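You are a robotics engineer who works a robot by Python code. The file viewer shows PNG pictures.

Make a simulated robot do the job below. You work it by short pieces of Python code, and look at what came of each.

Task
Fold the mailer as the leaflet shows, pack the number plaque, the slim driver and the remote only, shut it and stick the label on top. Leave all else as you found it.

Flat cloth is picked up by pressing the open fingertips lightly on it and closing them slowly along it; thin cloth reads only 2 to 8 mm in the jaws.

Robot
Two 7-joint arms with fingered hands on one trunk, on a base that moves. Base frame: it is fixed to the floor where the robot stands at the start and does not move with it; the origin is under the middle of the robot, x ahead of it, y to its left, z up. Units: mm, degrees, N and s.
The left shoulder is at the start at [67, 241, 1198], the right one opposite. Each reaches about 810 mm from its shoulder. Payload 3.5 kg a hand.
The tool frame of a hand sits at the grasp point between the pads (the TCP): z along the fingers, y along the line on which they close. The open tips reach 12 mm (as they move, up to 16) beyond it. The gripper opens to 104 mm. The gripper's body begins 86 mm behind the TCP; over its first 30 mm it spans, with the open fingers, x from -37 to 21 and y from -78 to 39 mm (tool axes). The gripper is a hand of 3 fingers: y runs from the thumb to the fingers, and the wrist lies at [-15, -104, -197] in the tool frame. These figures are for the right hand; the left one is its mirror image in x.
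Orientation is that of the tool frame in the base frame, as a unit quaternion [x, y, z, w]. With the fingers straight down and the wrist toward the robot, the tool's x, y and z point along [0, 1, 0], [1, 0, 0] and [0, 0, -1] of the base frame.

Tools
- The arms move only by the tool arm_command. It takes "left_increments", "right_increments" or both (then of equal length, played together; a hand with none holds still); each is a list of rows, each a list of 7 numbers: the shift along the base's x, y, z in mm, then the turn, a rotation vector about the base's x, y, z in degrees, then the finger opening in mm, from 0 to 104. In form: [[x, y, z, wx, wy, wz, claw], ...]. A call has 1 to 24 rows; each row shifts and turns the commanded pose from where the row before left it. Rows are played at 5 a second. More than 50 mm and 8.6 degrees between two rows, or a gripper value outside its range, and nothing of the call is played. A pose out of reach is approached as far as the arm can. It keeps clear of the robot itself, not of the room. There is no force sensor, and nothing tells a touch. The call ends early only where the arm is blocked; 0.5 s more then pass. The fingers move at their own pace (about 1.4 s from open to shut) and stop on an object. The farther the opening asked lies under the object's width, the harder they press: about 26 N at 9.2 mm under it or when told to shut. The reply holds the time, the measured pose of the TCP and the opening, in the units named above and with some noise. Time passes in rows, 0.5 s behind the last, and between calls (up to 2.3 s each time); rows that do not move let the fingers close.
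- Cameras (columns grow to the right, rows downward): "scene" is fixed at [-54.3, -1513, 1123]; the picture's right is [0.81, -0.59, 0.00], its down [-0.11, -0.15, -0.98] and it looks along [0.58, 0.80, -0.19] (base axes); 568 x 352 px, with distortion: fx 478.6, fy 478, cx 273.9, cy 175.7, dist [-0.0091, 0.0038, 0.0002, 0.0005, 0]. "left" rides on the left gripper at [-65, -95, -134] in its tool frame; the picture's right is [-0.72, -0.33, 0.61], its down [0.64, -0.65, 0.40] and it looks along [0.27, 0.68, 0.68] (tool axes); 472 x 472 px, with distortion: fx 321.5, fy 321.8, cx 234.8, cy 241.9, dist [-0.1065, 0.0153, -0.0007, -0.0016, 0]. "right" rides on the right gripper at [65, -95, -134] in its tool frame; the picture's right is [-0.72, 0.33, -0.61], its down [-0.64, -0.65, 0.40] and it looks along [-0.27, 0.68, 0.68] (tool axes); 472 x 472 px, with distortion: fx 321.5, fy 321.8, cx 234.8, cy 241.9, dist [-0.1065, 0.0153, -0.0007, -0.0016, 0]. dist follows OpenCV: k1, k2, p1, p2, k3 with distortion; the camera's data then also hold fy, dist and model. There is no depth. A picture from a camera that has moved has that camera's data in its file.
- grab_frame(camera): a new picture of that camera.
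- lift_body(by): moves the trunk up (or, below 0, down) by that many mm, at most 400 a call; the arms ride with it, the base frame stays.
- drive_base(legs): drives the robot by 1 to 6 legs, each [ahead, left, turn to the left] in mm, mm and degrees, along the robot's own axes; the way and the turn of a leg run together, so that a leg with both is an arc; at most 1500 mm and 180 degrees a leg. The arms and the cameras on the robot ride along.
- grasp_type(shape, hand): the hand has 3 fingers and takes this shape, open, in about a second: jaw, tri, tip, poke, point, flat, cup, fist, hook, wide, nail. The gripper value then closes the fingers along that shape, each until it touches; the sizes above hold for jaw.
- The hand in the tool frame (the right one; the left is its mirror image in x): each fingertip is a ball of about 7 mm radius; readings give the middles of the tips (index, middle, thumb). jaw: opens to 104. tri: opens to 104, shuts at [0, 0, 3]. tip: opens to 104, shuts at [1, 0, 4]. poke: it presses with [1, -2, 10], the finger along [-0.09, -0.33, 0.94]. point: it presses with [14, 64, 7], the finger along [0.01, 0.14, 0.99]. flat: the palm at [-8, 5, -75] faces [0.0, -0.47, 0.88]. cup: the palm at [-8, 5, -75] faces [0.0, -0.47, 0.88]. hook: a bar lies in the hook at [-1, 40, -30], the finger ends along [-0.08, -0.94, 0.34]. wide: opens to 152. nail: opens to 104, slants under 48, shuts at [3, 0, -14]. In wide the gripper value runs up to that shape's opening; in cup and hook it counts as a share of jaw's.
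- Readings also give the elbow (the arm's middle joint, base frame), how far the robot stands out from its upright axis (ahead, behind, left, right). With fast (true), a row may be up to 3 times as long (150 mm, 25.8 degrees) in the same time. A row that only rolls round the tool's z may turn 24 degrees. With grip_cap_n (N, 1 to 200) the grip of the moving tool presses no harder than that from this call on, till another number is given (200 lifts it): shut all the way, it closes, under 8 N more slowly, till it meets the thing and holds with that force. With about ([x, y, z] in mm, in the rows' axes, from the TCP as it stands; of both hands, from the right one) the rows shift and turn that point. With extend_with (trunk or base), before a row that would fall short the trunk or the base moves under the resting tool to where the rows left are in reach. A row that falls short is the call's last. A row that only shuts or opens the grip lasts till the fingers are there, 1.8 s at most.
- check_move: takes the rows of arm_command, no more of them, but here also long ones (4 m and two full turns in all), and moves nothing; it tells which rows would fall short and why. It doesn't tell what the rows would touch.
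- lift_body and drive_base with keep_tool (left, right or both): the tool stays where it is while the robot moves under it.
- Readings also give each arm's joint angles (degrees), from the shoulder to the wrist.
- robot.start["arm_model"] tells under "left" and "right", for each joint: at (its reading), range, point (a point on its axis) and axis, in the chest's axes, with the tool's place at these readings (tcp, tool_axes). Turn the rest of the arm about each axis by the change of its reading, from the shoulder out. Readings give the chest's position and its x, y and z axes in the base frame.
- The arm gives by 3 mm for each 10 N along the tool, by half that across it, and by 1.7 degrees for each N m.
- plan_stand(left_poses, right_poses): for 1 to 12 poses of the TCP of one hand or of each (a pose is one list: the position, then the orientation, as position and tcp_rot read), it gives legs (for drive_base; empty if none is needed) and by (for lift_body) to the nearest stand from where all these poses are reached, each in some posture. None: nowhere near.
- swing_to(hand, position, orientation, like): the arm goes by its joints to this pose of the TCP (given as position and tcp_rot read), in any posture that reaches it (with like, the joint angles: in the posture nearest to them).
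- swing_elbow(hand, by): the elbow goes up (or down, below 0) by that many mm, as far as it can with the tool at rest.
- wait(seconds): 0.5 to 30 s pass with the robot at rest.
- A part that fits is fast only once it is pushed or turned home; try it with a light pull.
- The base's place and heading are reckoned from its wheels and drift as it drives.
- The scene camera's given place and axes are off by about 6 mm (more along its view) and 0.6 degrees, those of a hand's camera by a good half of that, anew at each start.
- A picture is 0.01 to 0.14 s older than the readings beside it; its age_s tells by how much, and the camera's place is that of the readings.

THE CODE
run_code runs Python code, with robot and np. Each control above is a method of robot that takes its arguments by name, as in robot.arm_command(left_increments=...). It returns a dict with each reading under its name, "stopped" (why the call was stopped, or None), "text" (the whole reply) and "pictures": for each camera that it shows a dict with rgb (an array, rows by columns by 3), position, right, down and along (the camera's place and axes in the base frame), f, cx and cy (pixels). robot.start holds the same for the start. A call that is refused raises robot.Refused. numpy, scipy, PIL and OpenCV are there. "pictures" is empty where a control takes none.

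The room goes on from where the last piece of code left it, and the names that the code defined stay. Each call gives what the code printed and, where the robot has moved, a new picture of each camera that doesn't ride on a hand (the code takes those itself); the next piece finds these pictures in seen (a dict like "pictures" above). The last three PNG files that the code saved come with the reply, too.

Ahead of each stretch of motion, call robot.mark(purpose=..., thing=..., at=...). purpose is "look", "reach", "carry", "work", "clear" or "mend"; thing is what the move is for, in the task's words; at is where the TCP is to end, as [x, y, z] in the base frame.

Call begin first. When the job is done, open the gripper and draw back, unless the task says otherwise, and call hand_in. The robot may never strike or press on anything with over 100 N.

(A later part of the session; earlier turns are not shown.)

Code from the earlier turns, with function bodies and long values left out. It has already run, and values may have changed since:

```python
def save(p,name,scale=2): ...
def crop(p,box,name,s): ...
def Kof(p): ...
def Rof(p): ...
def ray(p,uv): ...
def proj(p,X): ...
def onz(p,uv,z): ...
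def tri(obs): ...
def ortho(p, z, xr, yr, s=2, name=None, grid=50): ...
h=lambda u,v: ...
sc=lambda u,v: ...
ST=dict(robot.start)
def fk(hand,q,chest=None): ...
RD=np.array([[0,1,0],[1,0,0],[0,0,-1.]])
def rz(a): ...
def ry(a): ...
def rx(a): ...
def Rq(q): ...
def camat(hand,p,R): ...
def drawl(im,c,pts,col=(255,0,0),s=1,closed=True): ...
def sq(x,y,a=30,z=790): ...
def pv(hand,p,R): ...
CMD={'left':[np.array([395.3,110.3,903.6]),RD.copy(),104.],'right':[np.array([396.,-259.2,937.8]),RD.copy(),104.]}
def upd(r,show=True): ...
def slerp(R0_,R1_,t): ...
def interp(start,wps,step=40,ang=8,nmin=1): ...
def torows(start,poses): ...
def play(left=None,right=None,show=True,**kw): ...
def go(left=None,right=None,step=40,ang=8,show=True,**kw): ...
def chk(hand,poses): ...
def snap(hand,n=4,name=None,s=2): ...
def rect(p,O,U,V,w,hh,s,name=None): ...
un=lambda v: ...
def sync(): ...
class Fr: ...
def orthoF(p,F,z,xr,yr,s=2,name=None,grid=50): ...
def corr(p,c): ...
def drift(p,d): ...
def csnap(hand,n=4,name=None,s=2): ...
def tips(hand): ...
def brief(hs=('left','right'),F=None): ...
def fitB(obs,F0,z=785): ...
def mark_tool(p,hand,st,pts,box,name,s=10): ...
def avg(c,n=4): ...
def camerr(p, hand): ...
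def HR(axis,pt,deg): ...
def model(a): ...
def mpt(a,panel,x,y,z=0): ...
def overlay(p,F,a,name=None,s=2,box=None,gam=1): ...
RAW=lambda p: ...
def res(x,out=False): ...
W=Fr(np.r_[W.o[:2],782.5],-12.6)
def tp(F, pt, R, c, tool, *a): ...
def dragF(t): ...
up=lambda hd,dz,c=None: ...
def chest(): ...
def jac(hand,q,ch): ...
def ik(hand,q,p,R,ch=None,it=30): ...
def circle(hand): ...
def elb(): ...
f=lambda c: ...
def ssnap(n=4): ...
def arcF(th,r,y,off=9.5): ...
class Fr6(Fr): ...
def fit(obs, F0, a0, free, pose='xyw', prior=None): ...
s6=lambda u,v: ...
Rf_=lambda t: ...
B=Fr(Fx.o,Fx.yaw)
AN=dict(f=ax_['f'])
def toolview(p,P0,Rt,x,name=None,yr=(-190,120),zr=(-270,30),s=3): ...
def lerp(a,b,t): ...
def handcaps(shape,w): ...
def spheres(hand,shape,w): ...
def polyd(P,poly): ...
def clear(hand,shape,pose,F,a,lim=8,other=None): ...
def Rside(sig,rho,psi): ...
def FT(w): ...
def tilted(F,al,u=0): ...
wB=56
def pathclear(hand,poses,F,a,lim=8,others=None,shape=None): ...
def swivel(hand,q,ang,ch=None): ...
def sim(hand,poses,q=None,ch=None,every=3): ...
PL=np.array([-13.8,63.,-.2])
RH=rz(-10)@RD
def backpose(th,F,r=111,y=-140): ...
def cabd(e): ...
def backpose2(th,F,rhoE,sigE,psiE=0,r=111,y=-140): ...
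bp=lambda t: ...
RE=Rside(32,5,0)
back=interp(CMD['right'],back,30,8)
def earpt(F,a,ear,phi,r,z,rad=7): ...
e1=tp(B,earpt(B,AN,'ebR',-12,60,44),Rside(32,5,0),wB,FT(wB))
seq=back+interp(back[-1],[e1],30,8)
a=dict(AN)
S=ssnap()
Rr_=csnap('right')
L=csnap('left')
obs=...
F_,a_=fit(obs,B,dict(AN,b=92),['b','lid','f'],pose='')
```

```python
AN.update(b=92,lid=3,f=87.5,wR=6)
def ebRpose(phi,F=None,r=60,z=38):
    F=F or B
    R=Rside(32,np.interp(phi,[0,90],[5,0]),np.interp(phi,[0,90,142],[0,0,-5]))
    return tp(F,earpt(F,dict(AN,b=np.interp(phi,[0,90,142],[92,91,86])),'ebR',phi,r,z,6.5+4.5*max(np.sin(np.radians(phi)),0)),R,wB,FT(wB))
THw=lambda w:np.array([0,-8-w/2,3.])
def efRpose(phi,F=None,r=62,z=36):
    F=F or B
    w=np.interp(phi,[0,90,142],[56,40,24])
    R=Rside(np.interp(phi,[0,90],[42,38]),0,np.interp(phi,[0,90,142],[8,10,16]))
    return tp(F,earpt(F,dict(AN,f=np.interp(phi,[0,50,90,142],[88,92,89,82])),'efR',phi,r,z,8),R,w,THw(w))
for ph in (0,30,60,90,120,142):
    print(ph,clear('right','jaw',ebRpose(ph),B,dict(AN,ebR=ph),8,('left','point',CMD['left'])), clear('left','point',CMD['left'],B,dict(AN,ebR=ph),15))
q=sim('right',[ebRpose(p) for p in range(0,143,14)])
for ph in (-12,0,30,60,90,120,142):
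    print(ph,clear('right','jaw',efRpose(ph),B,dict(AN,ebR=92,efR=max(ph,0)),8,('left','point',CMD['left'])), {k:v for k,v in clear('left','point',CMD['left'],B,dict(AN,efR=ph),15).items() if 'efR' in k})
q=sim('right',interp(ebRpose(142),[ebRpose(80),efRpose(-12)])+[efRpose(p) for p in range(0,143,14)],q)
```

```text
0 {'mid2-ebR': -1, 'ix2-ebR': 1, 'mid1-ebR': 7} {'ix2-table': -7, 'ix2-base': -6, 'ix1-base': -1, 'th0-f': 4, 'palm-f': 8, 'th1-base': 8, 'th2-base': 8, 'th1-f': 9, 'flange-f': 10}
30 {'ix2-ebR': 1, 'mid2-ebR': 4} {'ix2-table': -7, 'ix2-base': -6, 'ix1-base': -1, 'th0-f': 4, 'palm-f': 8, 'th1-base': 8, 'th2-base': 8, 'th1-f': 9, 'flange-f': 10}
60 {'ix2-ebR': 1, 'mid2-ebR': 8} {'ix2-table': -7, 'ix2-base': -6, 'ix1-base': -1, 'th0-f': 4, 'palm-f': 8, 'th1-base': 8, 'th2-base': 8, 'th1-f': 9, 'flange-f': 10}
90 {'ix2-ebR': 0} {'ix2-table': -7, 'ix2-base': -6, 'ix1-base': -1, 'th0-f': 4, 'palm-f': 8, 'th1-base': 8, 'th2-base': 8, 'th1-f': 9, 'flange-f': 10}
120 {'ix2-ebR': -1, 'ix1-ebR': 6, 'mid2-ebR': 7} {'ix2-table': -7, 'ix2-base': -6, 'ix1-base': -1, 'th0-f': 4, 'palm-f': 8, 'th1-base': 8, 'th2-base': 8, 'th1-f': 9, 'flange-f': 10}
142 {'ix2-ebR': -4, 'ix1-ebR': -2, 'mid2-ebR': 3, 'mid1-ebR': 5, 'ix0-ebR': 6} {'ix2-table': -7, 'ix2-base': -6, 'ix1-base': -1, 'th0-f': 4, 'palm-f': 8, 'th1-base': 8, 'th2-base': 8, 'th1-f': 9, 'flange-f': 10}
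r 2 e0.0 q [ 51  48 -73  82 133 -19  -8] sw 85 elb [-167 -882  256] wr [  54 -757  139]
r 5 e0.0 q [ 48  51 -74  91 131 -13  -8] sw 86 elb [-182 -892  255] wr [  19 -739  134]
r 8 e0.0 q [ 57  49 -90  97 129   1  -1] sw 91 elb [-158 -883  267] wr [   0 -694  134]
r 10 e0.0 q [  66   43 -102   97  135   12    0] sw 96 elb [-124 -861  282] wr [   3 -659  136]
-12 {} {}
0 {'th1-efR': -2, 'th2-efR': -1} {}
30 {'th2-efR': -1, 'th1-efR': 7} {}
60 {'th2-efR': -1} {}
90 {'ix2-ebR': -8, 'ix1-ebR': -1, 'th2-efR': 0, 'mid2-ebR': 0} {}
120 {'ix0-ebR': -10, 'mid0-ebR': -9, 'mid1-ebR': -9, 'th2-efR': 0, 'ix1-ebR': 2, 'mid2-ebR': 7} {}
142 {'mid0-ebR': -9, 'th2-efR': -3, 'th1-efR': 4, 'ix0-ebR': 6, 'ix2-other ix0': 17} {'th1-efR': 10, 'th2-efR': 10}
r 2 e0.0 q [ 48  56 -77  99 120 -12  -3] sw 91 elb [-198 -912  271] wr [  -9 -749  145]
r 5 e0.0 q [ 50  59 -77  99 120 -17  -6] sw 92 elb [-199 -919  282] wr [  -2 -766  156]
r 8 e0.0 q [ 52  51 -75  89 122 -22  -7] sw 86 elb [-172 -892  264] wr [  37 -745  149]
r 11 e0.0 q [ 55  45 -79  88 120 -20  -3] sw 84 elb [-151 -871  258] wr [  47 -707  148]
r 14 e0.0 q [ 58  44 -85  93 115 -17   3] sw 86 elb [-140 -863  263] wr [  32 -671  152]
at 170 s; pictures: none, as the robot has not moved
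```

```python
def efRpose(phi,F=None,r=62,z=38,pm=140):
    F=F or B
    R=Rside(np.interp(phi,[0,90],[44,42]),np.interp(phi,[-12,80],[22,68]),np.interp(phi,[0,90,142],[4,6,14]))
    return tp(F,earpt(F,dict(AN,f=np.interp(phi,[0,50,90,142],[88,92,89,82])),'efR',phi,r,z,8),R,56,THw(56))
for ph in (-12,0,30,60,90,120,142):
    print(ph,clear('right','jaw',efRpose(ph),B,dict(AN,ebR=92,efR=max(ph,0)),8,('left','point',CMD['left'])))
out1=tp(B,[-55,-228,46],Rside(38,10,2),56,THw(56)); out2=tp(B,[-108,-228,44],Rside(43,18,4),56,THw(56))
robot.mark(purpose='work',thing='mailer ear, back right',at=list(map(float,ebRpose(139)[0])))
seq=[ebRpose(p) for p in (0,12,24,36,50,64,78,92,106,118,130,139,139)]
ret=[ebRpose(p) for p in (120,100,82)]
q=sim('right',seq+ret+interp(ret[-1],[out1,out2,efRpose(-12)])+[efRpose(p) for p in range(0,143,14)],every=4)
r=play(right=seq,show=False); elb(); brief(F=B)
a=dict(AN,ebR=142,b=86)
Rr_=csnap('right'); L=csnap('left')
overlay(Rr_,B,a,'r.png',2); overlay(L,B,a,'l.png',2)
```

```text
-12 {'mid2-oR': 3, 'mid2-table': 5, 'mid2-sR': 7}
0 {'th1-efR': -2, 'mid2-oR': -1, 'th2-efR': -1, 'mid2-sR': 0, 'mid2-table': 1, 'mid2-iR': 3, 'mid1-iR': 6, 'mid1-sR': 6}
30 {'mid2-iR': -8, 'mid2-table': -7, 'mid2-sR': -7, 'mid1-iR': -6, 'mid2-oR': -4, 'ix2-oR': -2, 'th2-efR': -1, 'ix2-sR': 0, 'mid1-sR': 3, 'ix2-iR': 3, 'ix1-iR': 4, 'ix1-sR': 4, 'th1-efR': 4, 'mid0-iR': 6, 'ix1-oR': 6}
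60 {'mid1-iR': -9, 'ix1-oR': -8, 'ix2-oR': -8, 'ix1-sR': -8, 'ix2-sR': -8, 'mid1-table': -8, 'mid0-iR': -4, 'ix1-iR': -4, 'mid1-sR': -3, 'mid2-sR': -2, 'mid2-iR': -2, 'th2-efR': -1, 'ix2-iR': -1, 'mid2-oR': 0, 'mid1-oR': 1, 'ix0-iR': 3, 'ix0-sR': 6}
90 {'mid1-oR': -9, 'ix1-oR': -8, 'mid1-table': -8, 'mid0-oR': -7, 'mid0-sR': -7, 'mid1-sR': -7, 'ix2-oR': -5, 'ix0-oR': -1, 'mid0-iR': -1, 'mid1-iR': -1, 'mid2-oR': 0, 'th2-efR': 0, 'ix0-sR': 1, 'ix1-sR': 1, 'ix0-iR': 7, 'ix1-iR': 7}
120 {'ix1-oR': -8, 'ix2-oR': -8, 'mid1-oR': -8, 'mid1-table': -8, 'mid2-oR': -4, 'mid0-oR': -3, 'th2-efR': -1, 'ix0-oR': 3, 'ix2-base': 3}
142 {'mid1-oR': -8, 'ix2-base': -8, 'mid1-table': -8, 'ix1-oR': -7, 'ix2-oR': -7, 'mid2-oR': -5, 'ix1-base': -5, 'th2-efR': -3, 'mid0-oR': -2, 'mid2-base': -1, 'ix2-ebR': 3, 'ix0-oR': 4, 'ix1-ebR': 4, 'mid1-base': 4, 'th1-efR': 7}
r 3 e0.0 q [ 50  49 -73  84 133 -18  -8] sw 85 elb [-172 -885  256] wr [  47 -756  138]
r 7 e0.0 q [ 49  50 -78  94 129  -8  -7] sw 87 elb [-178 -889  255] wr [   8 -720  132]
r 11 e0.0 q [  66   43 -102   97  135   11    0] sw 96 elb [-125 -862  281] wr [   2 -660  135]
r 15 e0.0 q [ 46  50 -73  93 124 -12  -3] sw 84 elb [-186 -889  249] wr [  12 -729  132]
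r 19 e0.0 q [  74   64 -107  103  104   -6   33] sw 109 elb [-186 -935  342] wr [ -14 -788  177]
r 23 e0.0 q [ 63  60 -90 110  52 -32  97] sw 95 elb [-182 -923  312] wr [ -17 -730  195]
r 27 e0.0 q [ 68  46 -89  98  66 -53 112] sw 88 elb [-125 -874  300] wr [  48 -672  211]
r 31 e0.0 q [ 70  38 -89  97  67 -59 116] sw 85 elb [ -98 -837  293] wr [  52 -613  219]
r 32 e0.0 q [ 70  37 -90  98  66 -59 116] sw 84 elb [ -96 -833  291] wr [  45 -602  220]
elbows W [-242.1 -178.7  121.2] [-123.4 -861.7  285.8]
left cmd [-48.6 -25.5  -9.2] err [ 2.1 -2.5 11.1] w 0.0 tips [[12.8, -52.5, 5.3], [-54.1, -15.5, 58.7], [-20.6, -48.3, 30.8]] tool [[-14.2, 62.7, 0.3], [10.2, -6.3, -57.4], [-16.1, 30.6, -27.0]]
right cmd [  8.6 -92.   43.7] err [-0.4  0.4 -1.6] w 56.4 tips [[43.4, -87.5, 44.9], [42.5, -97.1, 31.0], [-27.2, -85.6, 40.1]] tool [[6.0, 34.7, 4.5], [-10.9, 34.6, 3.6], [0.0, -35.8, 3.6]]
at 173 s; pictures: scene, r.png, l.png
```

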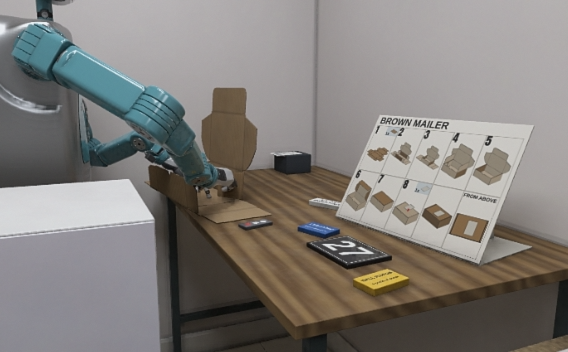

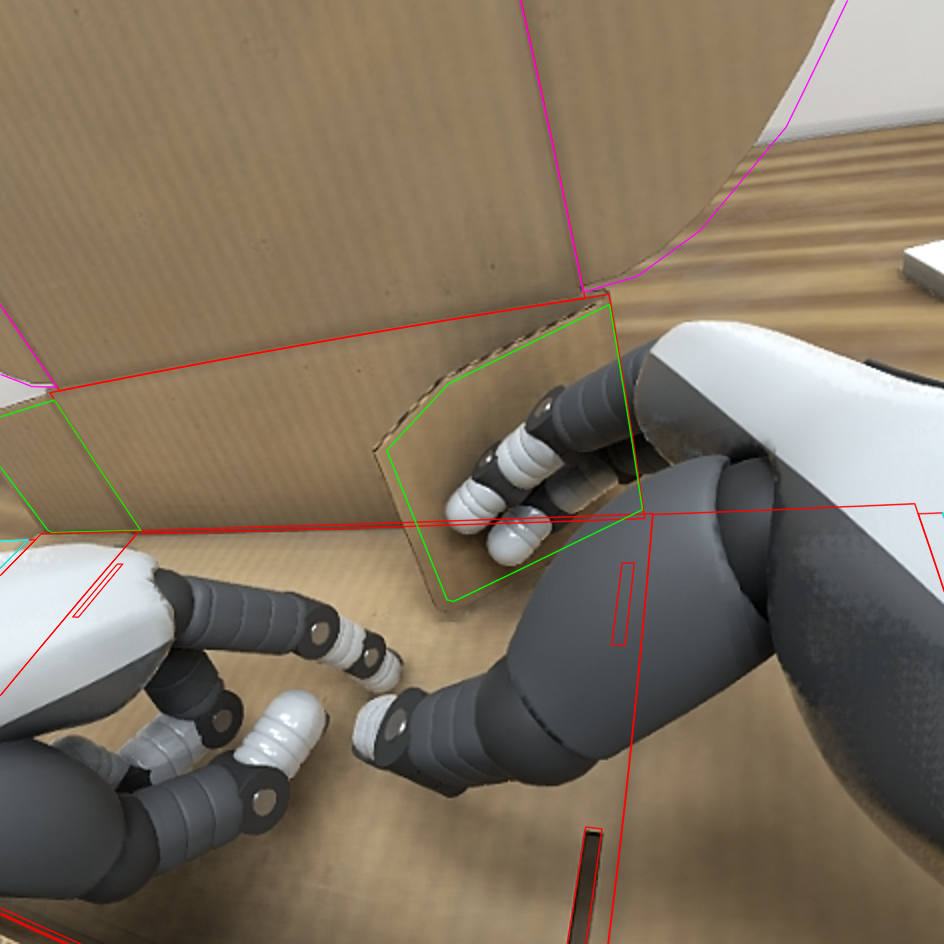

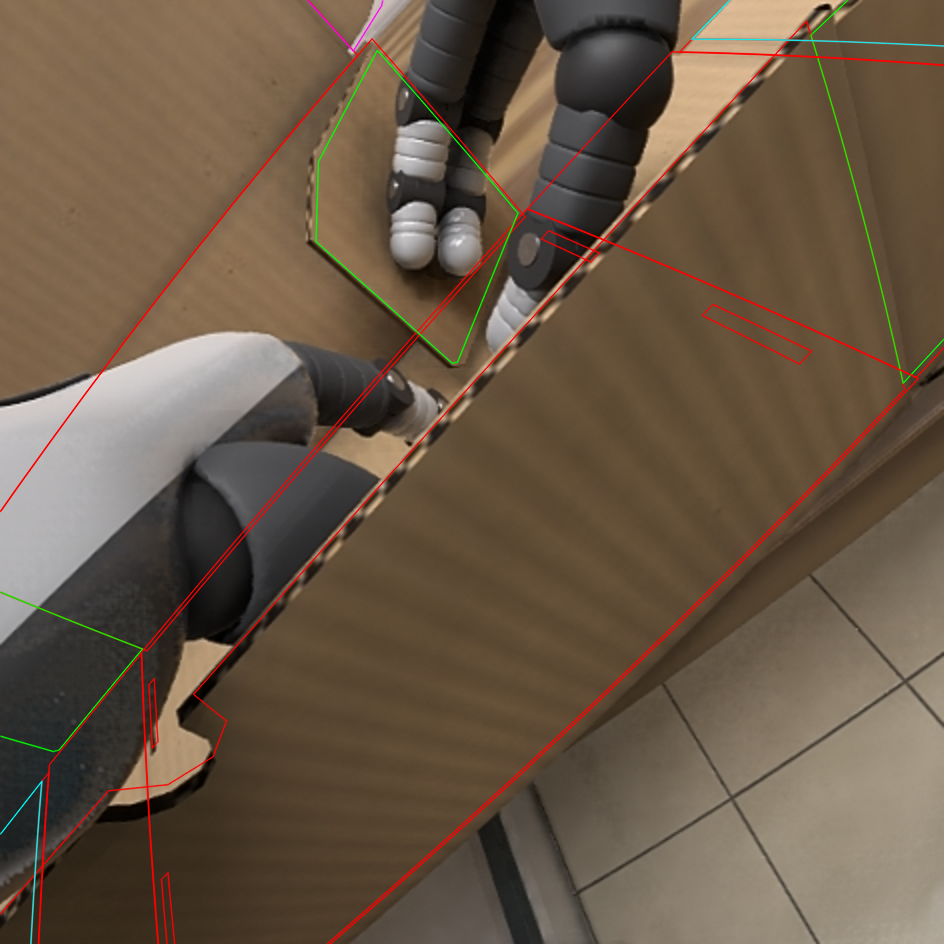

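```python
def efRpose(phi,F=None,r=62,z=38,rho=-55,sig=(52,52),psi=(8,12,20)):
    F=F or B
    R=Rside(np.interp(phi,[0,90],sig),np.interp(phi,[0,95],[0,rho]),np.interp(phi,[0,90,142],psi))
    return tp(F,earpt(F,dict(AN,f=np.interp(phi,[0,50,90,142],[88,91,89,83])),'efR',phi,r,z,8),R,56,THw(56))
ret=[ebRpose(p) for p in (120,100,78)]
r=play(right=ret,show=False); elb()
Rr_=csnap('right'); overlay(Rr_,B,dict(AN,ebR=92),'r.png',2)
out1=tp(B,[-55,-228,50],Rside(42,0,3),56,THw(56)); out2=tp(B,[-108,-228,46],Rside(50,0,7),56,THw(56))
for ph in (-12,0,30,60,90,120,142):
    print(ph,clear('right','jaw',efRpose(ph),B,dict(AN,ebR=92,efR=max(ph,0)),8,('left','point',CMD['left'])))
q=sim('right',interp(CMD['right'],[out1,out2,efRpose(-12)])+[efRpose(p) for p in range(0,143,14)],every=2)
```

```text
elbows W [-238.6 -182.3  123.1] [-183.9 -886.9  248.9]
-12 {}
0 {'th1-efR': -2, 'th2-efR': -1}
30 {'th2-efR': -1, 'th1-efR': 5}
60 {'ix2-ebR': -4, 'mid2-ebR': -3, 'th2-efR': -1, 'ix1-ebR': 1, 'mid1-ebR': 1}
90 {'th2-efR': 0}
120 {'th2-efR': 0, 'ix2-other palm': 3}
142 {'ix2-other palm': -16, 'th2-efR': -2}
r 1 e0.0 q [ 52  61 -76  96 121 -18  -3] sw 93 elb [-199 -925  294] wr [  15 -791  173]
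r 3 e0.0 q [ 65  68 -95 109  95 -11  20] sw 103 elb [-209 -944  333] wr [ -30 -783  190]
r 5 e0.0 q [ 63  62 -93 109  64 -14  49] sw 98 elb [-189 -929  315] wr [ -25 -743  185]
r 7 e0.0 q [ 57  56 -82  98 119 -20 -21] sw 91 elb [-177 -910  290] wr [  20 -748  174]
r 9 e0.0 q [ 51  47 -68  86 128 -36 -47] sw 80 elb [-162 -877  254] wr [  62 -737  164]
r 11 e0.0 q [ 51  38 -64  77 131 -49 -64] sw 72 elb [-142 -841  236] wr [  94 -712  158]
r 13 e0.0 q [ 53  33 -64  73 130 -55 -69] sw 68 elb [-126 -817  232] wr [ 106 -680  158]
r 15 e0.0 q [ 53  31 -66  76 129 -54 -68] sw 68 elb [-122 -808  229] wr [  99 -651  160]
at 174 s; pictures: scene, r.png
```

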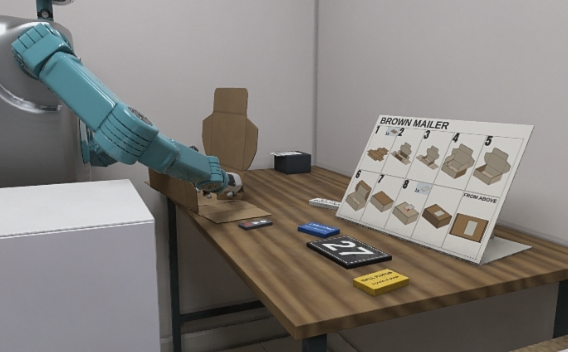

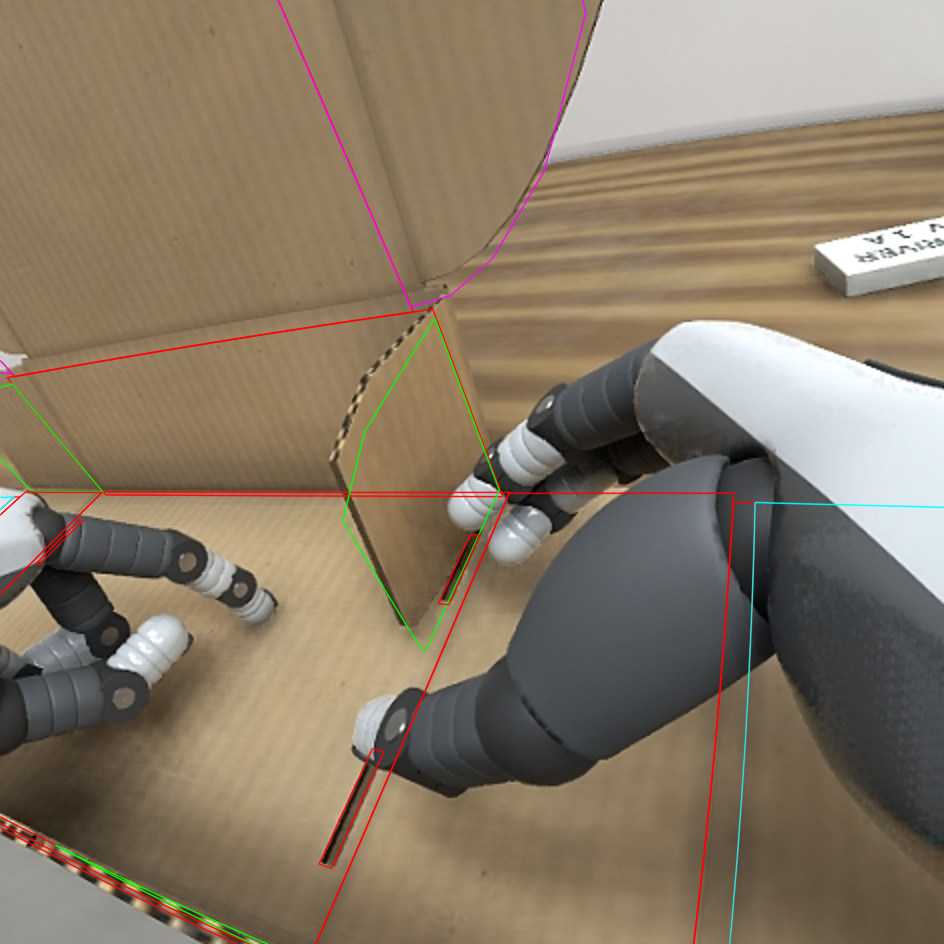

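```python
obs=[(Rr_,'ebR',(156,-212,-2.5),h(340,461)),(Rr_,'ebR',(91,-212,-2.5),h(408,627)),(Rr_,'ebR',(168,-188,-2.5),h(370,378)),(Rr_,'b',((176,-131),(176,0)),h(200,327))]
F_,a_=fit(obs,B,dict(AN,ebR=95),['b','ebR'],pose='')
AN.update(b=a_['b'],ebR=a_['ebR'])
def efRpose(phi,F=None,r=62,z=38,rho=-50,sig=(50,44),psi=(8,10,10),pm=142):
    F=F or B
    R=Rside(np.interp(phi,[0,90],sig),np.interp(phi,[0,80],[0,rho]),np.interp(phi,[0,90,142],psi))
    w=np.interp(phi,[60,130],[56,40])
    return tp(F,earpt(F,dict(AN,f=np.interp(phi,[0,50,90,142],[88,91,89,83])),'efR',phi,r,z,8),R,w,THw(w))
for kw in (dict(),dict(rho=-45,z=46),dict(rho=-40,z=50,psi=(8,4,0))):
    print(kw)
    for ph in (30,60,75,90,105,120,137):
        print(ph,clear('right','jaw',efRpose(ph,**kw),B,dict(AN,efR=max(ph,0)),8,('left','point',CMD['left'])))
```

```text
W [  75.3 -389.     0. ] yaw -4.6 pitch 0.0 roll 0.0 {'b': 82.8, 'ebR': 94.8} 
 res [-0.5 -1.1 -0.   0.1  0.9  1.4  2.1]
{}
30 {'th2-efR': -1, 'th1-efR': 6}
60 {'th2-efR': -1, 'ix2-ebR': 1, 'mid2-ebR': 3, 'ix1-ebR': 4, 'mid1-ebR': 8}
75 {'mid2-ebR': -5, 'mid1-ebR': -5, 'th2-efR': 0, 'ix2-ebR': 8}
90 {'th2-efR': 0, 'mid1-ebR': 8}
105 {'th2-efR': 0}
120 {'th2-efR': 0, 'ix2-other ix0': 20}
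137 {'th2-efR': -2, 'ix2-other ix0': 3}
{'rho': -45, 'z': 46}
30 {'th2-efR': -1, 'th1-efR': 6}
60 {'th2-efR': -1, 'ix2-ebR': 1, 'mid2-ebR': 5}
75 {'mid2-ebR': -6, 'mid1-ebR': -2, 'th2-efR': 0, 'ix2-ebR': 7}
90 {'th2-efR': 0, 'mid1-ebR': 8}
105 {'th2-efR': 0}
120 {'th2-efR': 0, 'ix2-other ix0': 24}
137 {'th2-efR': -2, 'ix2-other palm': 6}
{'rho': -40, 'z': 50, 'psi': (8, 4, 0)}
30 {'th2-efR': -2, 'th1-efR': 6}
60 {'th2-efR': -1, 'ix2-ebR': 3}
75 {'mid2-ebR': -5, 'ix2-ebR': 0, 'th2-efR': 0, 'mid1-ebR': 2}
90 {'mid2-ebR': -1, 'mid1-ebR': -1, 'th2-efR': 0}
105 {'th2-efR': 0}
120 {'th2-efR': -1}
137 {'th2-efR': -2, 'th1-efR': 5, 'ix2-other ix0': 17}
at 174 s; pictures: none, as the robot has not moved
```

```python
def efRpose(phi,F=None,r=56,z=44,rho=-58,sig=(46,40),psi=(8,4,4),w1=44):
    F=F or B
    R=Rside(np.interp(phi,[0,90],sig),np.interp(phi,[-12,65],[-12,rho]),np.interp(phi,[0,90,142],psi))
    w=np.interp(phi,[0,60],[56,w1])
    return tp(F,earpt(F,dict(AN,f=np.interp(phi,[0,50,90,142],[88,91,89,83])),'efR',phi,r,z,8),R,w,THw(w))
for ph in (-12,0,15,30,45,60,75,90,105,120,137):
    print(ph,clear('right','jaw',efRpose(ph),B,dict(AN,efR=max(ph,0)),8,('left','point',CMD['left'])))
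out1=tp(B,[-60,-226,50],Rside(40,-3,4),56,THw(56)); out2=tp(B,[-106,-226,48],Rside(45,-10,7),56,THw(56))
pre=interp(CMD['right'],[out1,out2,efRpose(-12)],30)
pathclear('right',pre,B,AN)
q=sim('right',pre+[efRpose(p) for p in range(0,143,14)],every=2)
```

```text
-12 {}
0 {'th1-efR': -2, 'th2-efR': -1}
15 {'th2-efR': -1, 'th1-efR': 3}
30 {'th2-efR': -1, 'th1-efR': 8}
45 {'th2-efR': -1}
60 {'th2-efR': -1}
75 {'th2-efR': 0, 'mid2-ebR': 7}
90 {'th2-efR': 0}
105 {'th2-efR': 0}
120 {'th2-efR': 0}
137 {'th2-efR': -2, 'ix2-other palm': 11}
  right 3 {'th2-efR': 7}
r 1 e0.0 q [ 45  56 -68  94 125 -20  -9] sw 87 elb [-202 -912  267] wr [  15 -776  154]
r 3 e0.0 q [ 41  62 -65  98 125 -23 -18] sw 89 elb [-222 -929  280] wr [  -2 -798  167]
r 5 e0.0 q [ 41  63 -67 104 121 -20 -19] sw 90 elb [-227 -932  283] wr [ -23 -779  168]
r 7 e0.0 q [ 38  58 -62 101 123 -25 -30] sw 84 elb [-220 -917  262] wr [  -9 -764  161]
r 9 e0.0 q [ 35  49 -51  89 132 -41 -54] sw 73 elb [-210 -887  228] wr [  30 -770  144]
r 11 e0.0 q [ 37  39 -47  77 135 -56 -71] sw 64 elb [-187 -851  207] wr [  66 -761  127]
r 13 e0.0 q [ 38  34 -47  73 135 -58 -76] sw 60 elb [-175 -829  198] wr [  78 -739  119]
r 15 e0.0 q [ 38  33 -48  76 134 -54 -74] sw 58 elb [-175 -823  193] wr [  71 -712  120]
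r 17 e0.0 q [ 36  33 -49  82 132 -49 -72] sw 58 elb [-184 -824  188] wr [  53 -690  122]
at 174 s; pictures: none, as the robot has not moved
```

```python
def elbmin(poses,q=None):
    q=np.array(ST['right_joint angles'] if q is None else q,float); ch=chest(); m=1e9
    for p,R,c in poses:
        q,e,pp=ik('right',q,p,R,ch); m=min(m,cabd(W.inv(pp[3])))
    return round(m)
ef=lambda ph:efRpose(ph,sig=(54,46),rho=-56,psi=(8,3,0),w1=42)
out1=tp(B,[-60,-226,50],Rside(44,-3,4),56,THw(56)); out2=tp(B,[-106,-226,48],Rside(53,-10,7),56,THw(56))
pre=interp(CMD['right'],[out1,out2,ef(-12)],35)
seq=pre+[ef(p) for p in (0,12,24,36,50,64,78,92,106,118,130,140,140)]
print(elbmin(seq))
for ph in (45,60,75,90,105,120,140): print(ph,clear('right','jaw',ef(ph),B,dict(AN,efR=max(ph,0)),8,('left','point',CMD['left'])))
if elbmin(seq)>80:
    robot.mark(purpose='work',thing='mailer ear, front right',at=list(map(float,ef(140)[0])))
    r=play(right=seq,show=False); elb(); brief(F=B)
    a=dict(AN,efR=142,f=83)
    Rr_=csnap('right'); L=csnap('left')
    overlay(Rr_,B,a,'r.png',2); overlay(L,B,a,'l.png',2)
```

```text
74
45 {'th2-efR': -1}
60 {'th2-efR': -1}
75 {'th2-efR': 0, 'mid2-ebR': 4, 'mid1-ebR': 7}
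90 {'th2-efR': 0}
105 {'th2-efR': 0}
120 {'th2-efR': 0, 'ix2-other ix0': 24}
140 {'th2-efR': -2, 'th1-efR': 5, 'ix2-other palm': 7}
at 174 s; pictures: none, as the robot has not moved
```

```python
robot.mark(purpose='work',thing='mailer ear, front right',at=list(map(float,ef(140)[0])))
r=play(right=seq,show=False); elb(); brief(F=B)
a=dict(AN,efR=142,f=83)
Rr_=csnap('right'); L=csnap('left')
overlay(Rr_,B,a,'r.png',2); overlay(L,B,a,'l.png',2)
```

```text
elbows W [-237.1 -182.5  122.1] [-177.3 -849.5  211.3]
left cmd [-48.6 -25.5  -9.2] err [ 2.6 -3.3 10.8] w 0.2 tips [[13.0, -52.5, 5.0], [-53.5, -16.2, 58.4], [-20.0, -49.1, 30.5]] tool [[-13.5, 62.3, 0.3], [10.2, -6.3, -57.4], [-16.1, 30.6, -27.0]]
right cmd [-34.7 -79.3  66.4] err [-0.8 -1.3 -0.1] w 41.3 tips [[-24.9, -58.2, 81.6], [-9.7, -65.4, 74.4], [-50.7, -94.9, 48.4]] tool [[6.1, 28.1, 4.3], [-12.2, 28.1, 4.5], [0.0, -27.3, 3.2]]
at 179 s; pictures: scene, r.png, l.png
```

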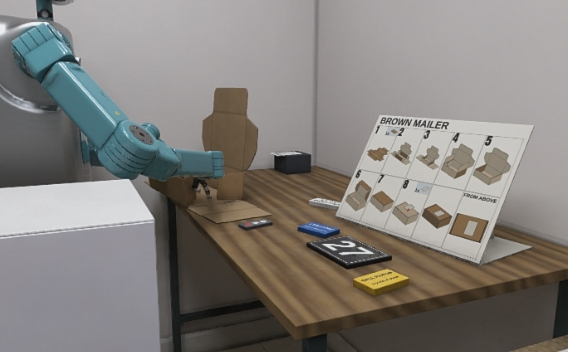

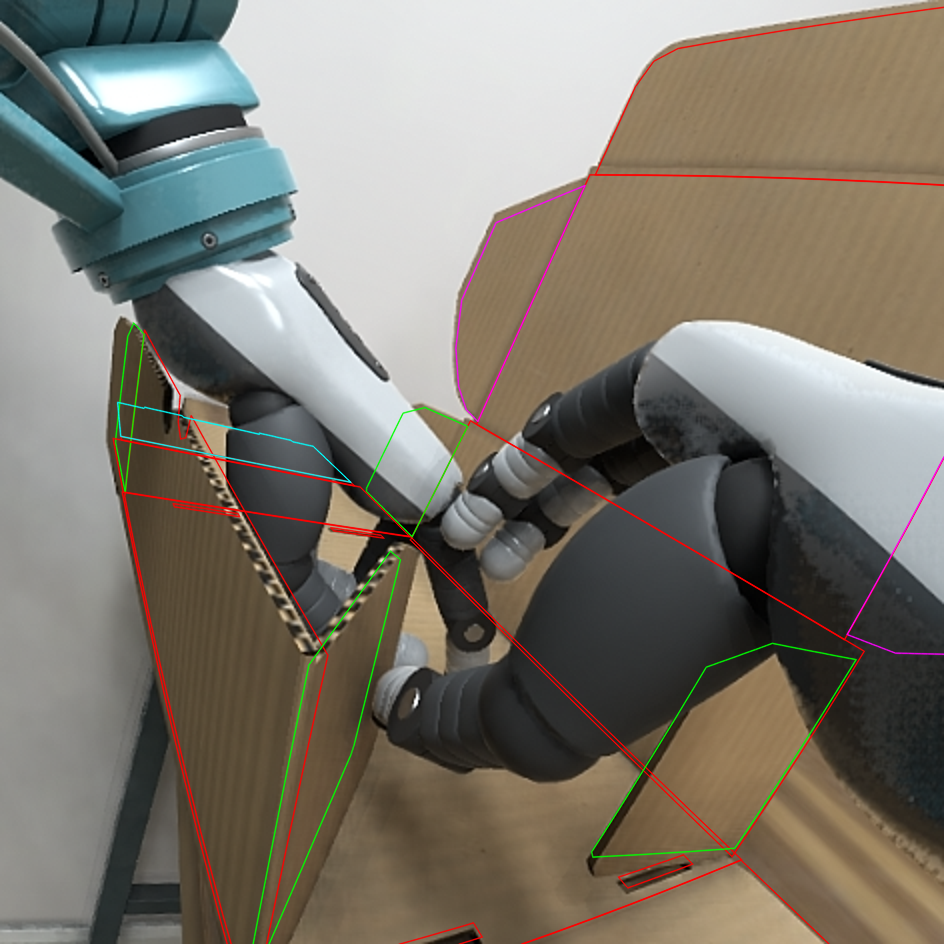

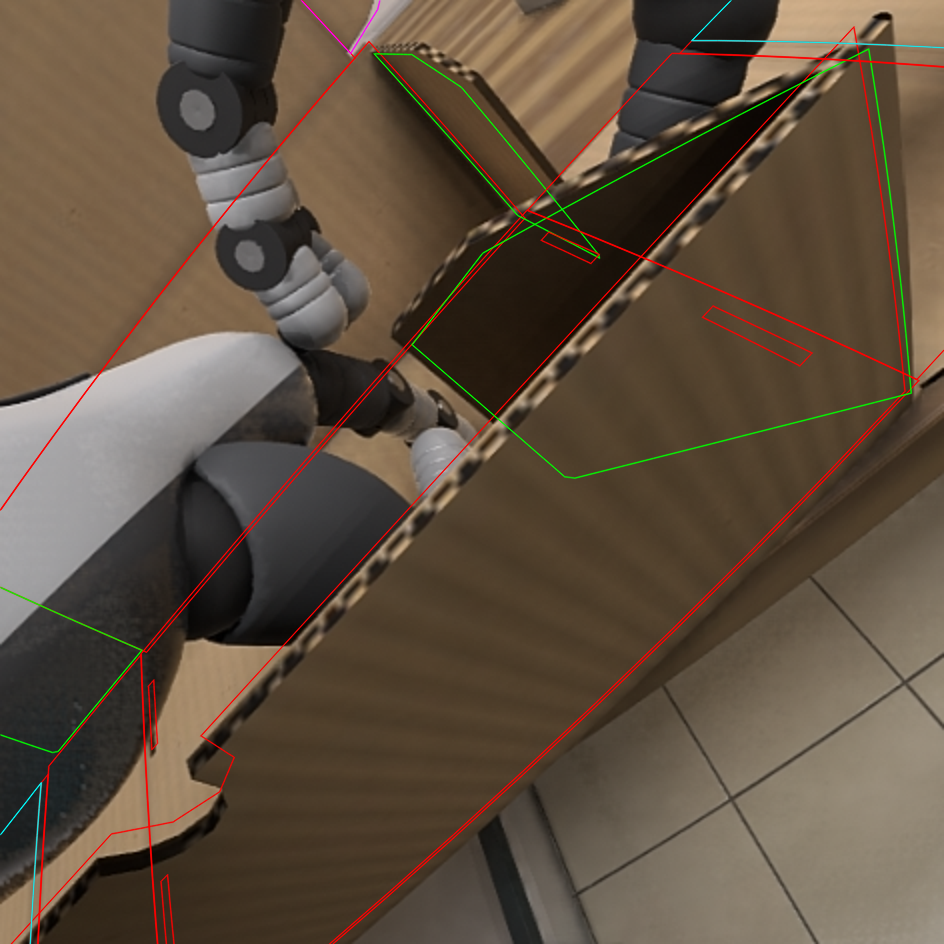

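```python
obs=[(L,'efR',(-156,-212,-1.25),h(398,331)),(L,'efR',(-168,-188,-1.25),h(477,234)),(L,'f',((-174,-20,-1.25),(-174,-131,-1.25)),h(400,530)),(L,'f',((-174,-20,-1.25),(-174,-131,-1.25)),h(700,205)),
     (Rr_,'efR',(-168,-188,-1.25),h(395,550))]
F_,a_=fit(obs,B,dict(AN,efR=140),['f','efR'],pose='')
obs=[(Rr_,'ebR',(91,-212,-2.5),h(597,873)),(L,'ebR',(156,-212,-1.25),h(474,76)),(L,'ebR',(168,-188,-1.25),h(422,48))]
F_,a_=fit(obs,B,dict(AN),['b','ebR'],pose='')
```

```text
W [  75.3 -389.     0. ] yaw -4.6 pitch 0.0 roll 0.0 {'f': 82.8, 'efR': 140.7} 
 res [ 7.5  0.3  3.2  3.7 -0.3 -0.4  2.2  1.6]
W [  75.3 -389.     0. ] yaw -4.6 pitch 0.0 roll 0.0 {'b': 83.3, 'ebR': 92.9} 
 res [ 0.2  0.1  0.2  0.6 -0.5 -0.7]
at 179 s; pictures: none, as the robot has not moved
```

```python
AN.update(b=84,ebR=92,efR=93,f=85)
RHR=rz(48)@RD
holdR=lambda z,F=None,xy=(2,-32):tp(F or B,[xy[0],xy[1],z],RHR,0,[0,0,11])
Rpk=lambda yaw,pit:rz(yaw)@ry(pit)@RD     # pit>0: wrist goes up and forward
print(Rpk(0,20)@np.array([15,-167,-197]))
def ebLpose(phi,F=None,r=62,z=50):
    R=Rpk(np.interp(phi,[0,143],[0,-5]),np.interp(phi,[0,60],[0,0]))
    return tp(F or B,earpt(F,dict(AN,b=np.interp(phi,[0,50,90,143],[84,88,85,80])),'ebL',phi,r,z,6.4),R,90,PL)
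def efLpose(phi,F=None,r=62,z=54):
    R=Rpk(np.interp(phi,[0,90,143],[-5,-32,-45]),np.interp(phi,[0,90],[5,14]))
    return tp(F or B,earpt(F,dict(AN,f=np.interp(phi,[0,50,90,143],[85,90,87,81])),'efL',phi,r,z,6.4),R,90,PL)
o=('right','jaw',holdR(0))
print('hold',clear('right','jaw',holdR(0),B,AN,15))
for ph in (-14,0,30,60,90,120,145): print('eb',ph,clear('left','point',ebLpose(ph),B,dict(AN,ebL=max(ph,0)),8,o))
for ph in (-14,0,30,60,90,120,145): print('ef',ph,clear('left','point',efLpose(ph),B,dict(AN,ebL=92,efL=max(ph,0)),8,o))
L1=tp(B,[8,-30,45],RH,90,PL); L2=tp(B,[20,80,92],Rpk(-3,0),90,PL); L3=tp(B,[80,204,92],Rpk(0,0),90,PL); L4=tp(B,[112,204,88],Rpk(0,0),90,PL)
lp=interp(CMD['left'],[L1,L2,L3,L4,ebLpose(-14)],40)
pathclear('left',lp,B,AN,8,[holdR(200)])
q=sim('left',lp+[ebLpose(p) for p in range(0,146,18)])
q=sim('left',interp(ebLpose(80),[efLpose(-14)])+[efLpose(p) for p in range(0,146,18)],q)
```

```text
[-89.6  15.  242.2]
hold {'th2-base': 0, 'ix2-base': 1, 'mid2-base': 1, 'th2-table': 3}
eb -14 {'ix1-ebL': 1, 'ix0-ebL': 2, 'th2-ebL': 3}
eb 0 {'ix1-ebL': -9, 'ix2-ebL': -7, 'ix0-ebL': 5}
eb 30 {'ix1-ebL': -9, 'ix2-ebL': -7, 'ix0-ebL': 6}
eb 60 {'ix1-ebL': -5, 'ix2-ebL': -4, 'ix0-ebL': 6}
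eb 90 {'ix2-ebL': 0, 'ix1-ebL': 1}
eb 120 {'ix2-ebL': -1, 'ix1-ebL': 3}
eb 145 {'ix2-ebL': -3, 'ix1-ebL': 2}
ef -14 {}
ef 0 {'ix1-efL': 0, 'ix2-efL': 0}
ef 30 {'ix1-efL': -3, 'ix2-efL': -3}
ef 60 {'ix1-efL': -2, 'ix2-efL': -2}
ef 90 {'ix2-efL': 0, 'ix1-efL': 0}
ef 120 {'ix2-efL': 0, 'ix1-efL': 1, 'th2-efL': 4, 'th1-efL': 7}
ef 145 {'ix2-efL': -3, 'ix1-efL': -1, 'th2-efL': 1, 'th1-f': 3, 'th2-f': 3, 'th1-efL': 7}
  left 9 {'ix0-wL': 6}
  left 10 {'ix2-ebL': 7, 'ix1-ebL': 8, 'ix0-wL': 8}
  left 11 {'ix1-ebL': 1, 'ix0-ebL': 2, 'th2-ebL': 3}
l 2 e0.0 q [ 22  11 -45 123  -8 -99  44] sw 20 elb [-231 -156  126] wr [ -81 -353  258]
l 5 e0.0 q [  20   22  -30  133    2 -102   41] sw 27 elb [-242  -96  138] wr [ -75 -262  289]
l 8 e0.0 q [ 17  32 -15 128  16 -93  36] sw 36 elb [-256  -41  160] wr [ -44 -170  289]
l 11 e0.0 q [ 20  28 -19 115  12 -84  35] sw 34 elb [-243  -60  153] wr [  -6 -180  243]
l 14 e0.0 q [ 11  31 -18 127  10 -86  37] sw 36 elb [-283  -49  150] wr [ -60 -187  247]
l 17 e0.0 q [ 11  26 -25 131   3 -91  39] sw 30 elb [-283  -73  138] wr [ -82 -232  251]
l 20 e0.0 q [ 19  19 -31 123   0 -93  39] sw 25 elb [-243 -112  132] wr [ -51 -276  252]
l 2 e25.6 q [ -7  41 -23 144   5 -91  48] sw 44 elb [-361   -7  176] wr [-166 -199  239]
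l 5 e17.9 q [ 11  67 -41 144  20 -79  66] sw 79 elb [-297   75  276] wr [-154 -165  254]
l 8 e0.0 q [ 28  60 -43 136  41 -79  42] sw 71 elb [-248   57  262] wr [ -86 -171  282]
l 11 e0.0 q [ 37  51 -48 131  46 -84  29] sw 63 elb [-207   25  239] wr [ -60 -208  291]
l 12 e0.0 q [ 37  49 -49 132  46 -84  27] sw 62 elb [-202   18  234] wr [ -65 -219  290]
at 179 s; pictures: none, as the robot has not moved
```

```python
def Rh(head,pit,roll=0): return rz(head)@ry(pit-90)@RD@rz(roll)
def sideang(sd,o,s2,base=None): return {**(base or AN),'o'+sd:o,'s1'+sd:s2/2,'s2'+sd:s2/2}
def ipt(sd,o,s2,X,d,rad):
    s=1 if sd=='L' else -1
    return mpt(sideang(sd,o,s2),'i'+sd,X,s*(230+d),-2.5-rad)
def FTs(sd,w): v=np.array(FT(w),float); v[0]*=(-1 if sd=='L' else 1); return v
def thpose(sd,F,o,s2,X,d,head,pit,w,rad=8):
    s=1 if sd=='L' else -1
    return tp(F,ipt(sd,o,s2,X,d,rad),Rh(s*head,pit),w,THw(w))
def fipose(sd,F,s2,X,d,pit,w,o=90,head=-90,rad=7):
    s=1 if sd=='L' else -1
    return tp(F,ipt(sd,o,s2,X,d,rad),Rh(s*head,pit),w,FTs(sd,w))
KF=[(0,0,-66,58,0,15,52),(10,8,-66,58,-5,16,52),(20,17,-66,58,-12,18,52),(36,35,-60,58,-25,22,52),(50,52,-48,58,-40,30,52),(70,52,-32,58,-52,42,52),(90,52,-18,55,-66,54,40),(90,66,-8,44,-82,68,28)]
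def flapseq(sd,F):
    P=[(thpose(sd,F,*k),sideang(sd,k[0],k[1])) for k in KF]
    P+=[(fipose(sd,F,80,-3,72,84,22),sideang(sd,90,80)),(fipose(sd,F,90,0,70,92,50),sideang(sd,90,90)),(fipose(sd,F,95,0,68,90,84),sideang(sd,90,95))]
    for s2 in (115,135,155,170,180):
        c=ipt(sd,90,s2,0,64,7); w=143.7-abs(c[1])-15
        P.append((fipose(sd,F,s2,0,64,88,w),sideang(sd,90,s2)))
    return P
AN2=dict(AN,ebL=92,efL=92)
o=('right','jaw',holdR(0))
P=flapseq('L',B)
for p,a in P: print([round(a[k]) for k in('oL','s1L')],round(p[2]),B.inv(p[0]).round(),clear('left','jaw',p,B,{**a,'ebL':92,'efL':92},6,o))
for dz in (0,120,200):
    ch=chest(); ch=(ch[0]+[0,0,dz],ch[1]); print('dz',dz)
    q=np.array(ST['left_joint angles'],float); q=ik('left',q,*CMD['left'][:2],ch)[0]; q=swivel('left',q,5,ch)
    q=sim('left',lp+[ebLpose(p) for p in range(0,146,18)]+interp(ebLpose(80),[efLpose(-14)])+[efLpose(p) for p in range(0,146,18)],q,ch,every=6)
    q=sim('left',interp(efLpose(80),[p for p,a in P]),q,ch,every=4)
```

```text
[0, 0] 52 [-60. 288.  23.] {'th2-iL': -2, 'th1-iL': 1}
[10, 4] 52 [-60. 286.  58.] {'th2-iL': -2, 'th1-iL': 1}
[20, 8] 52 [-59. 274.  93.] {'th2-iL': -1, 'th1-iL': 2}
[36, 18] 52 [-51. 234. 141.] {'th2-iL': 0, 'th1-iL': 5}
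[50, 26] 52 [-37. 181. 163.] {'th2-iL': 0}
[70, 26] 52 [-19. 125. 170.] {'th2-iL': 0}
[90, 26] 40 [-10.  75. 154.] {'th2-iL': 0}
[90, 33] 28 [ -5.  75. 130.] {'ix2-iL': 0, 'mid2-iL': 0, 'th2-iL': 0}
[90, 40] 22 [ -6.  79. 115.] {'ix2-iL': 1, 'mid2-iL': 1, 'th2-iL': 3}
[90, 45] 50 [ -3.  91. 105.] {'ix2-iL': 1, 'mid2-iL': 1, 'th2-iL': 2, 'th2-sL': 3}
[90, 48] 84 [ -2. 110.  98.] {'ix2-iL': 1, 'mid2-iL': 1}
[90, 58] 62 [ -2. 105.  73.] {'th2-oL': 0, 'ix2-iL': 1, 'mid2-iL': 1, 'th2-sL': 2, 'th1-oL': 3, 'th1-sL': 3}
[90, 68] 52 [ -2. 110.  53.] {'th2-oL': 0, 'mid2-iL': 1, 'ix2-iL': 1, 'th1-oL': 4, 'th1-sL': 4}
[90, 78] 36 [ -3. 118.  37.] {'th2-oL': 0, 'ix2-iL': 1, 'mid2-iL': 1, 'th1-oL': 6}
[90, 85] 21 [ -3. 125.  29.] {'th2-oL': 0, 'ix2-iL': 1, 'mid2-iL': 1}
[90, 90] 10 [ -3. 131.  26.] {'th2-oL': 0, 'ix2-iL': 1, 'mid2-iL': 1, 'ix2-efL': 2, 'mid2-ebL': 2}
dz 0
l 5 e0.0 q [  14   12  -23  133   -5 -102   29] sw 15 elb [-263 -144  120] wr [ -75 -262  289]
l 11 e0.0 q [ 17  18 -10 115   6 -85  23] sw 21 elb [-252 -108  131] wr [  -6 -180  243]
l 17 e0.0 q [  6  15 -17 131  -2 -92  27] sw 16 elb [-304 -125  118] wr [ -82 -232  251]
l 23 e27.4 q [-13  26 -14 144   2 -92  32] sw 27 elb [-397  -71  145] wr [-167 -200  238]
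l 29 e0.0 q [ 14  48 -24 136  37 -88  29] sw 54 elb [-275   21  205] wr [ -86 -171  282]
l 33 e0.0 q [ 26  40 -35 132  41 -93  18] sw 48 elb [-226  -14  190] wr [ -65 -219  290]
l 3 e0.0 q [-21  50 -12 141  -2 -51  41] sw 65 elb [-394   34  225] wr [-179 -145  215]
l 7 e0.0 q [-36   8   8 123 -44   4  50] sw 37 elb [-509 -149  175] wr [-240 -131  102]
l 11 e0.0 q [-17 -15  32  90 -29  58  28] sw 4 elb [-428 -260  134] wr [-242 -127  -27]
l 15 e0.0 q [-30   8  18 122 -39  33  59] sw 38 elb [-486 -145  159] wr [-215  -85  118]
l 19 e0.0 q [-22  43   1 129 -45  12  82] sw 62 elb [-409   10  205] wr [-149  -90  189]
l 23 e0.0 q [ 48  70 -70 125 -33  -2  94] sw 91 elb [-235   80  320] wr [ -62 -126  243]
l 27 e0.0 q [  99   56 -119  110  -30   17  102] sw 108 elb [-136   41  402] wr [  27 -147  274]
l 31 e0.0 q [ 119   35 -142  104  -38   21  120] sw 129 elb [-77 -37 485] wr [  62 -201  306]
l 35 e0.0 q [ 103   42 -135   98  -38   21  107] sw 123 elb [-88  -7 415] wr [  56 -160  230]
l 37 e0.0 q [ 101   44 -134   97  -38   22  104] sw 123 elb [-94   1 405] wr [  54 -147  219]
dz 120
l 5 e0.0 q [  7  19 -29 116  -7 -77  40] sw 21 elb [-306 -111  241] wr [ -75 -262  289]
l 11 e0.0 q [ 14  24 -22  96   4 -61  35] sw 33 elb [-269  -84  256] wr [  -6 -180  243]
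l 17 e0.0 q [  2  22 -26 112  -6 -67  39] sw 26 elb [-327  -95  246] wr [ -82 -232  251]
l 23 e0.0 q [-18  31 -22 128  -7 -65  43] sw 34 elb [-416  -50  282] wr [-183 -203  259]
l 29 e0.0 q [  4  41 -28 119  24 -69  22] sw 52 elb [-313   -7  294] wr [ -86 -171  282]
l 33 e0.0 q [ 15  36 -38 116  29 -74   9] sw 47 elb [-272  -31  283] wr [ -65 -219  290]
l 3 e0.0 q [-21  35 -16 117 -11 -31  34] sw 54 elb [-420  -29  297] wr [-179 -145  215]
l 7 e0.0 q [-24  -2  14  93 -32  26  28] sw 25 elb [-461 -196  261] wr [-240 -131  102]
l 11 e0.0 q [  1  -1  28  37 -18  84  12] sw 10 elb [-337 -189  229] wr [-242 -127  -27]
l 15 e0.0 q [-22   6  14  93 -29  50  39] sw 36 elb [-448 -156  257] wr [-215  -85  118]
l 19 e0.0 q [-17  26  -2 105 -39  31  60] sw 48 elb [-414  -61  274] wr [-149  -90  189]
l 23 e0.0 q [ 13  50 -40 106 -50  15  88] sw 70 elb [-283   24  327] wr [ -62 -126  243]
l 27 e0.0 q [ 49  50 -72  94 -64  30 109] sw 82 elb [-176   17  375] wr [  27 -147  274]
l 31 e0.0 q [ 67  43 -90  91 -88  42 136] sw 89 elb [-117  -12  410] wr [  62 -201  306]
l 35 e0.0 q [ 57  41 -86  78 -76  38 113] sw 89 elb [-138  -18  372] wr [  56 -160  230]
l 37 e0.0 q [ 55  42 -85  76 -74  38 108] sw 90 elb [-144  -16  368] wr [  54 -147  219]
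dz 200
l 5 e0.0 q [  6  19 -33 101 -11 -62  47] sw 25 elb [-307 -110  321] wr [ -75 -262  289]
l 11 e0.0 q [ 17  23 -29  78   0 -46  43] sw 38 elb [-255  -92  335] wr [  -6 -180  243]
l 17 e0.0 q [  4  21 -31  94 -10 -52  47] sw 29 elb [-318 -100  324] wr [ -82 -232  251]
l 23 e0.0 q [-14  30 -29 110 -12 -52  51] sw 37 elb [-401  -56  354] wr [-183 -203  259]
l 29 e0.0 q [  9  41 -41 103  21 -54  26] sw 59 elb [-299  -12  371] wr [ -86 -171  282]
l 33 e0.0 q [ 18  36 -50 101  27 -57  11] sw 54 elb [-261  -34  363] wr [ -65 -219  290]
l 3 e0.0 q [-16  28 -19  98 -23 -18  42] sw 50 elb [-407  -60  353] wr [-179 -145  215]
l 7 e0.0 q [-12  -5  22  65 -35  44  21] sw 14 elb [-399 -209  318] wr [-240 -131  102]
l 11 e32.1 q [ 8  5 10 14 -1 87  4] sw 28 elb [-294 -165  312] wr [-250 -134   37]
l 15 e0.0 q [-12  15  -1  66  -8  62  20] sw 52 elb [-398 -118  328] wr [-215  -85  118]
l 19 e0.0 q [ -9  28 -14  84 -16  40  35] sw 57 elb [-378  -58  347] wr [-149  -90  189]
l 23 e0.0 q [ 14  42 -44  88 -27  22  57] sw 69 elb [-277   -9  378] wr [ -62 -126  243]
l 27 e0.0 q [ 48  42 -81  77 -41  28  82] sw 88 elb [-163  -14  430] wr [  27 -147  274]
l 31 e0.0 q [  73   33 -113   76  -63   25  115] sw 108 elb [-88 -52 490] wr [  62 -201  306]
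l 35 e0.0 q [ 55  30 -96  55 -51  33  87] sw 98 elb [-123  -69  424] wr [  56 -160  230]
l 37 e0.0 q [ 53  29 -94  51 -50  35  82] sw 98 elb [-129  -71  417] wr [  54 -147  219]
at 179 s; pictures: none, as the robot has not moved
```

```python
def chshift(du,dv,dz,dyaw=0):
    c=chest(); b=np.array(ST['robot x, y, heading'][:2]+[0.]); Rz=rz(dyaw)
    return (b+Rz@(c[0]-b)+W.R@np.array([du,dv,dz],float),Rz@c[1])
def simq(hand,poses,q,ch):
    out=[];E=[];Q=[]
    for p,R,c in poses:
        q,e,pp=ik(hand,q,p,R,ch); out.append(W.inv(pp[3])); E.append(e); Q.append(q)
    return np.array(out),np.array(E),np.array(Q)
earseq=lp+[ebLpose(p) for p in range(0,146,18)]+interp(ebLpose(80),[efLpose(-14)])+[efLpose(p) for p in range(0,146,18)]
flseq=interp(efLpose(80),[p for p,a in P])
for du,dv,dz,dy in ((0,-120,100,0),(-80,-120,0,0),(-80,-120,60,0),(-80,-160,60,0),(-120,-120,0,0),(-60,-130,60,10),(-60,-130,60,-10),(-150,-60,0,0)):
    ch=chshift(du,dv,dz,dy)
    q=np.array(ST['left_joint angles'],float); q=ik('left',q,*CMD['left'][:2],ch)[0]; q=swivel('left',q,15,ch)
    e1,E1,Q1=simq('left',earseq,q,ch); e2,E2,Q2=simq('left',flseq,Q1[-1],ch)
    qr=ik('right',np.array([75,38,-89,97,67,-59,116.]),*holdR(0)[:2],ch,100)
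    print((du,dv,dz,dy),'ears vmax %d e %.0f q4 %d'%(e1[:,1].max(),E1.max(),Q1[:,3].max()),'| flap vmax %d e %.0f'%(e2[:,1].max(),E2.max()),Q2.min(0).round(),Q2.max(0).round(),'| R',round(qr[1],1),qr[0].round())
```

```text
(0, -120, 100, 0) ears vmax -61 e 0 q4 130 | flap vmax -44 e 0 [-32.  19. -84.  29. -74. -47.  10.] [ 66.  67.   6. 116.  40.  86. 114.] | R 0.0 [  72.  -10. -121.   51.   59.  -20.   35.]
(-80, -120, 0, 0) ears vmax -123 e 0 q4 136 | flap vmax -26 e 0 [-24.  26. -97.  63. -59. -82. -31.] [ 89.  76.  19. 119.  63.  61. 112.] | R 0.0 [  77.  -10. -101.   43.   81.  -34.    0.]
(-80, -120, 60, 0) ears vmax -111 e 0 q4 127 | flap vmax -43 e 0 [ -19.   27. -102.   46.  -54.  -68.  -15.] [ 85.  68.   7. 110.  44.  71. 104.] | R 1.3 [ 67. -23. -89.  12.  90. -31. -31.]
(-80, -160, 60, 0) ears vmax -147 e 0 q4 123 | flap vmax -76 e 0 [-18.  32. -95.  34. -55. -67. -39.] [ 81.  71.  13. 105.  75.  79.  99.] | R 18.1 [ 66. -23. -90.  16.  80. -27. -19.]
(-120, -120, 0, 0) ears vmax -134 e 0 q4 129 | flap vmax -35 e 0 [ -14.   27. -105.   43.  -48.  -82.  -31.] [ 93.  71.  15. 112.  61.  63. 102.] | R 5.4 [ 74. -22. -88.  12.  93. -36. -31.]
(-60, -130, 60, 10) ears vmax -128 e 0 q4 124 | flap vmax -52 e 0 [  -6.   25. -117.   36.  -39.  -70.  -20.] [ 92.  60.  -5. 106.  50.  72.  95.] | R 0.0 [  76.    3. -111.   57.   63.  -25.   30.]
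(-60, -130, 60, -10) ears vmax -101 e 0 q4 132 | flap vmax -45 e 0 [-39.  29. -66.  49. -71. -61. -22.] [ 56.  81.  25. 117.  57.  77. 113.] | R 50.8 [ 62. -23. -86.  23.  69. -30. -18.]
(-150, -60, 0, 0) ears vmax -103 e 0 q4 128 | flap vmax 1 e 0 [  -7.   18. -123.   32.  -28.  -84.   -8.] [ 99.  62.   5. 112.  36.  62.  98.] | R 5.2 [ 75. -21. -84.   2. 103. -39. -49.]
at 179 s; pictures: none, as the robot has not moved
```

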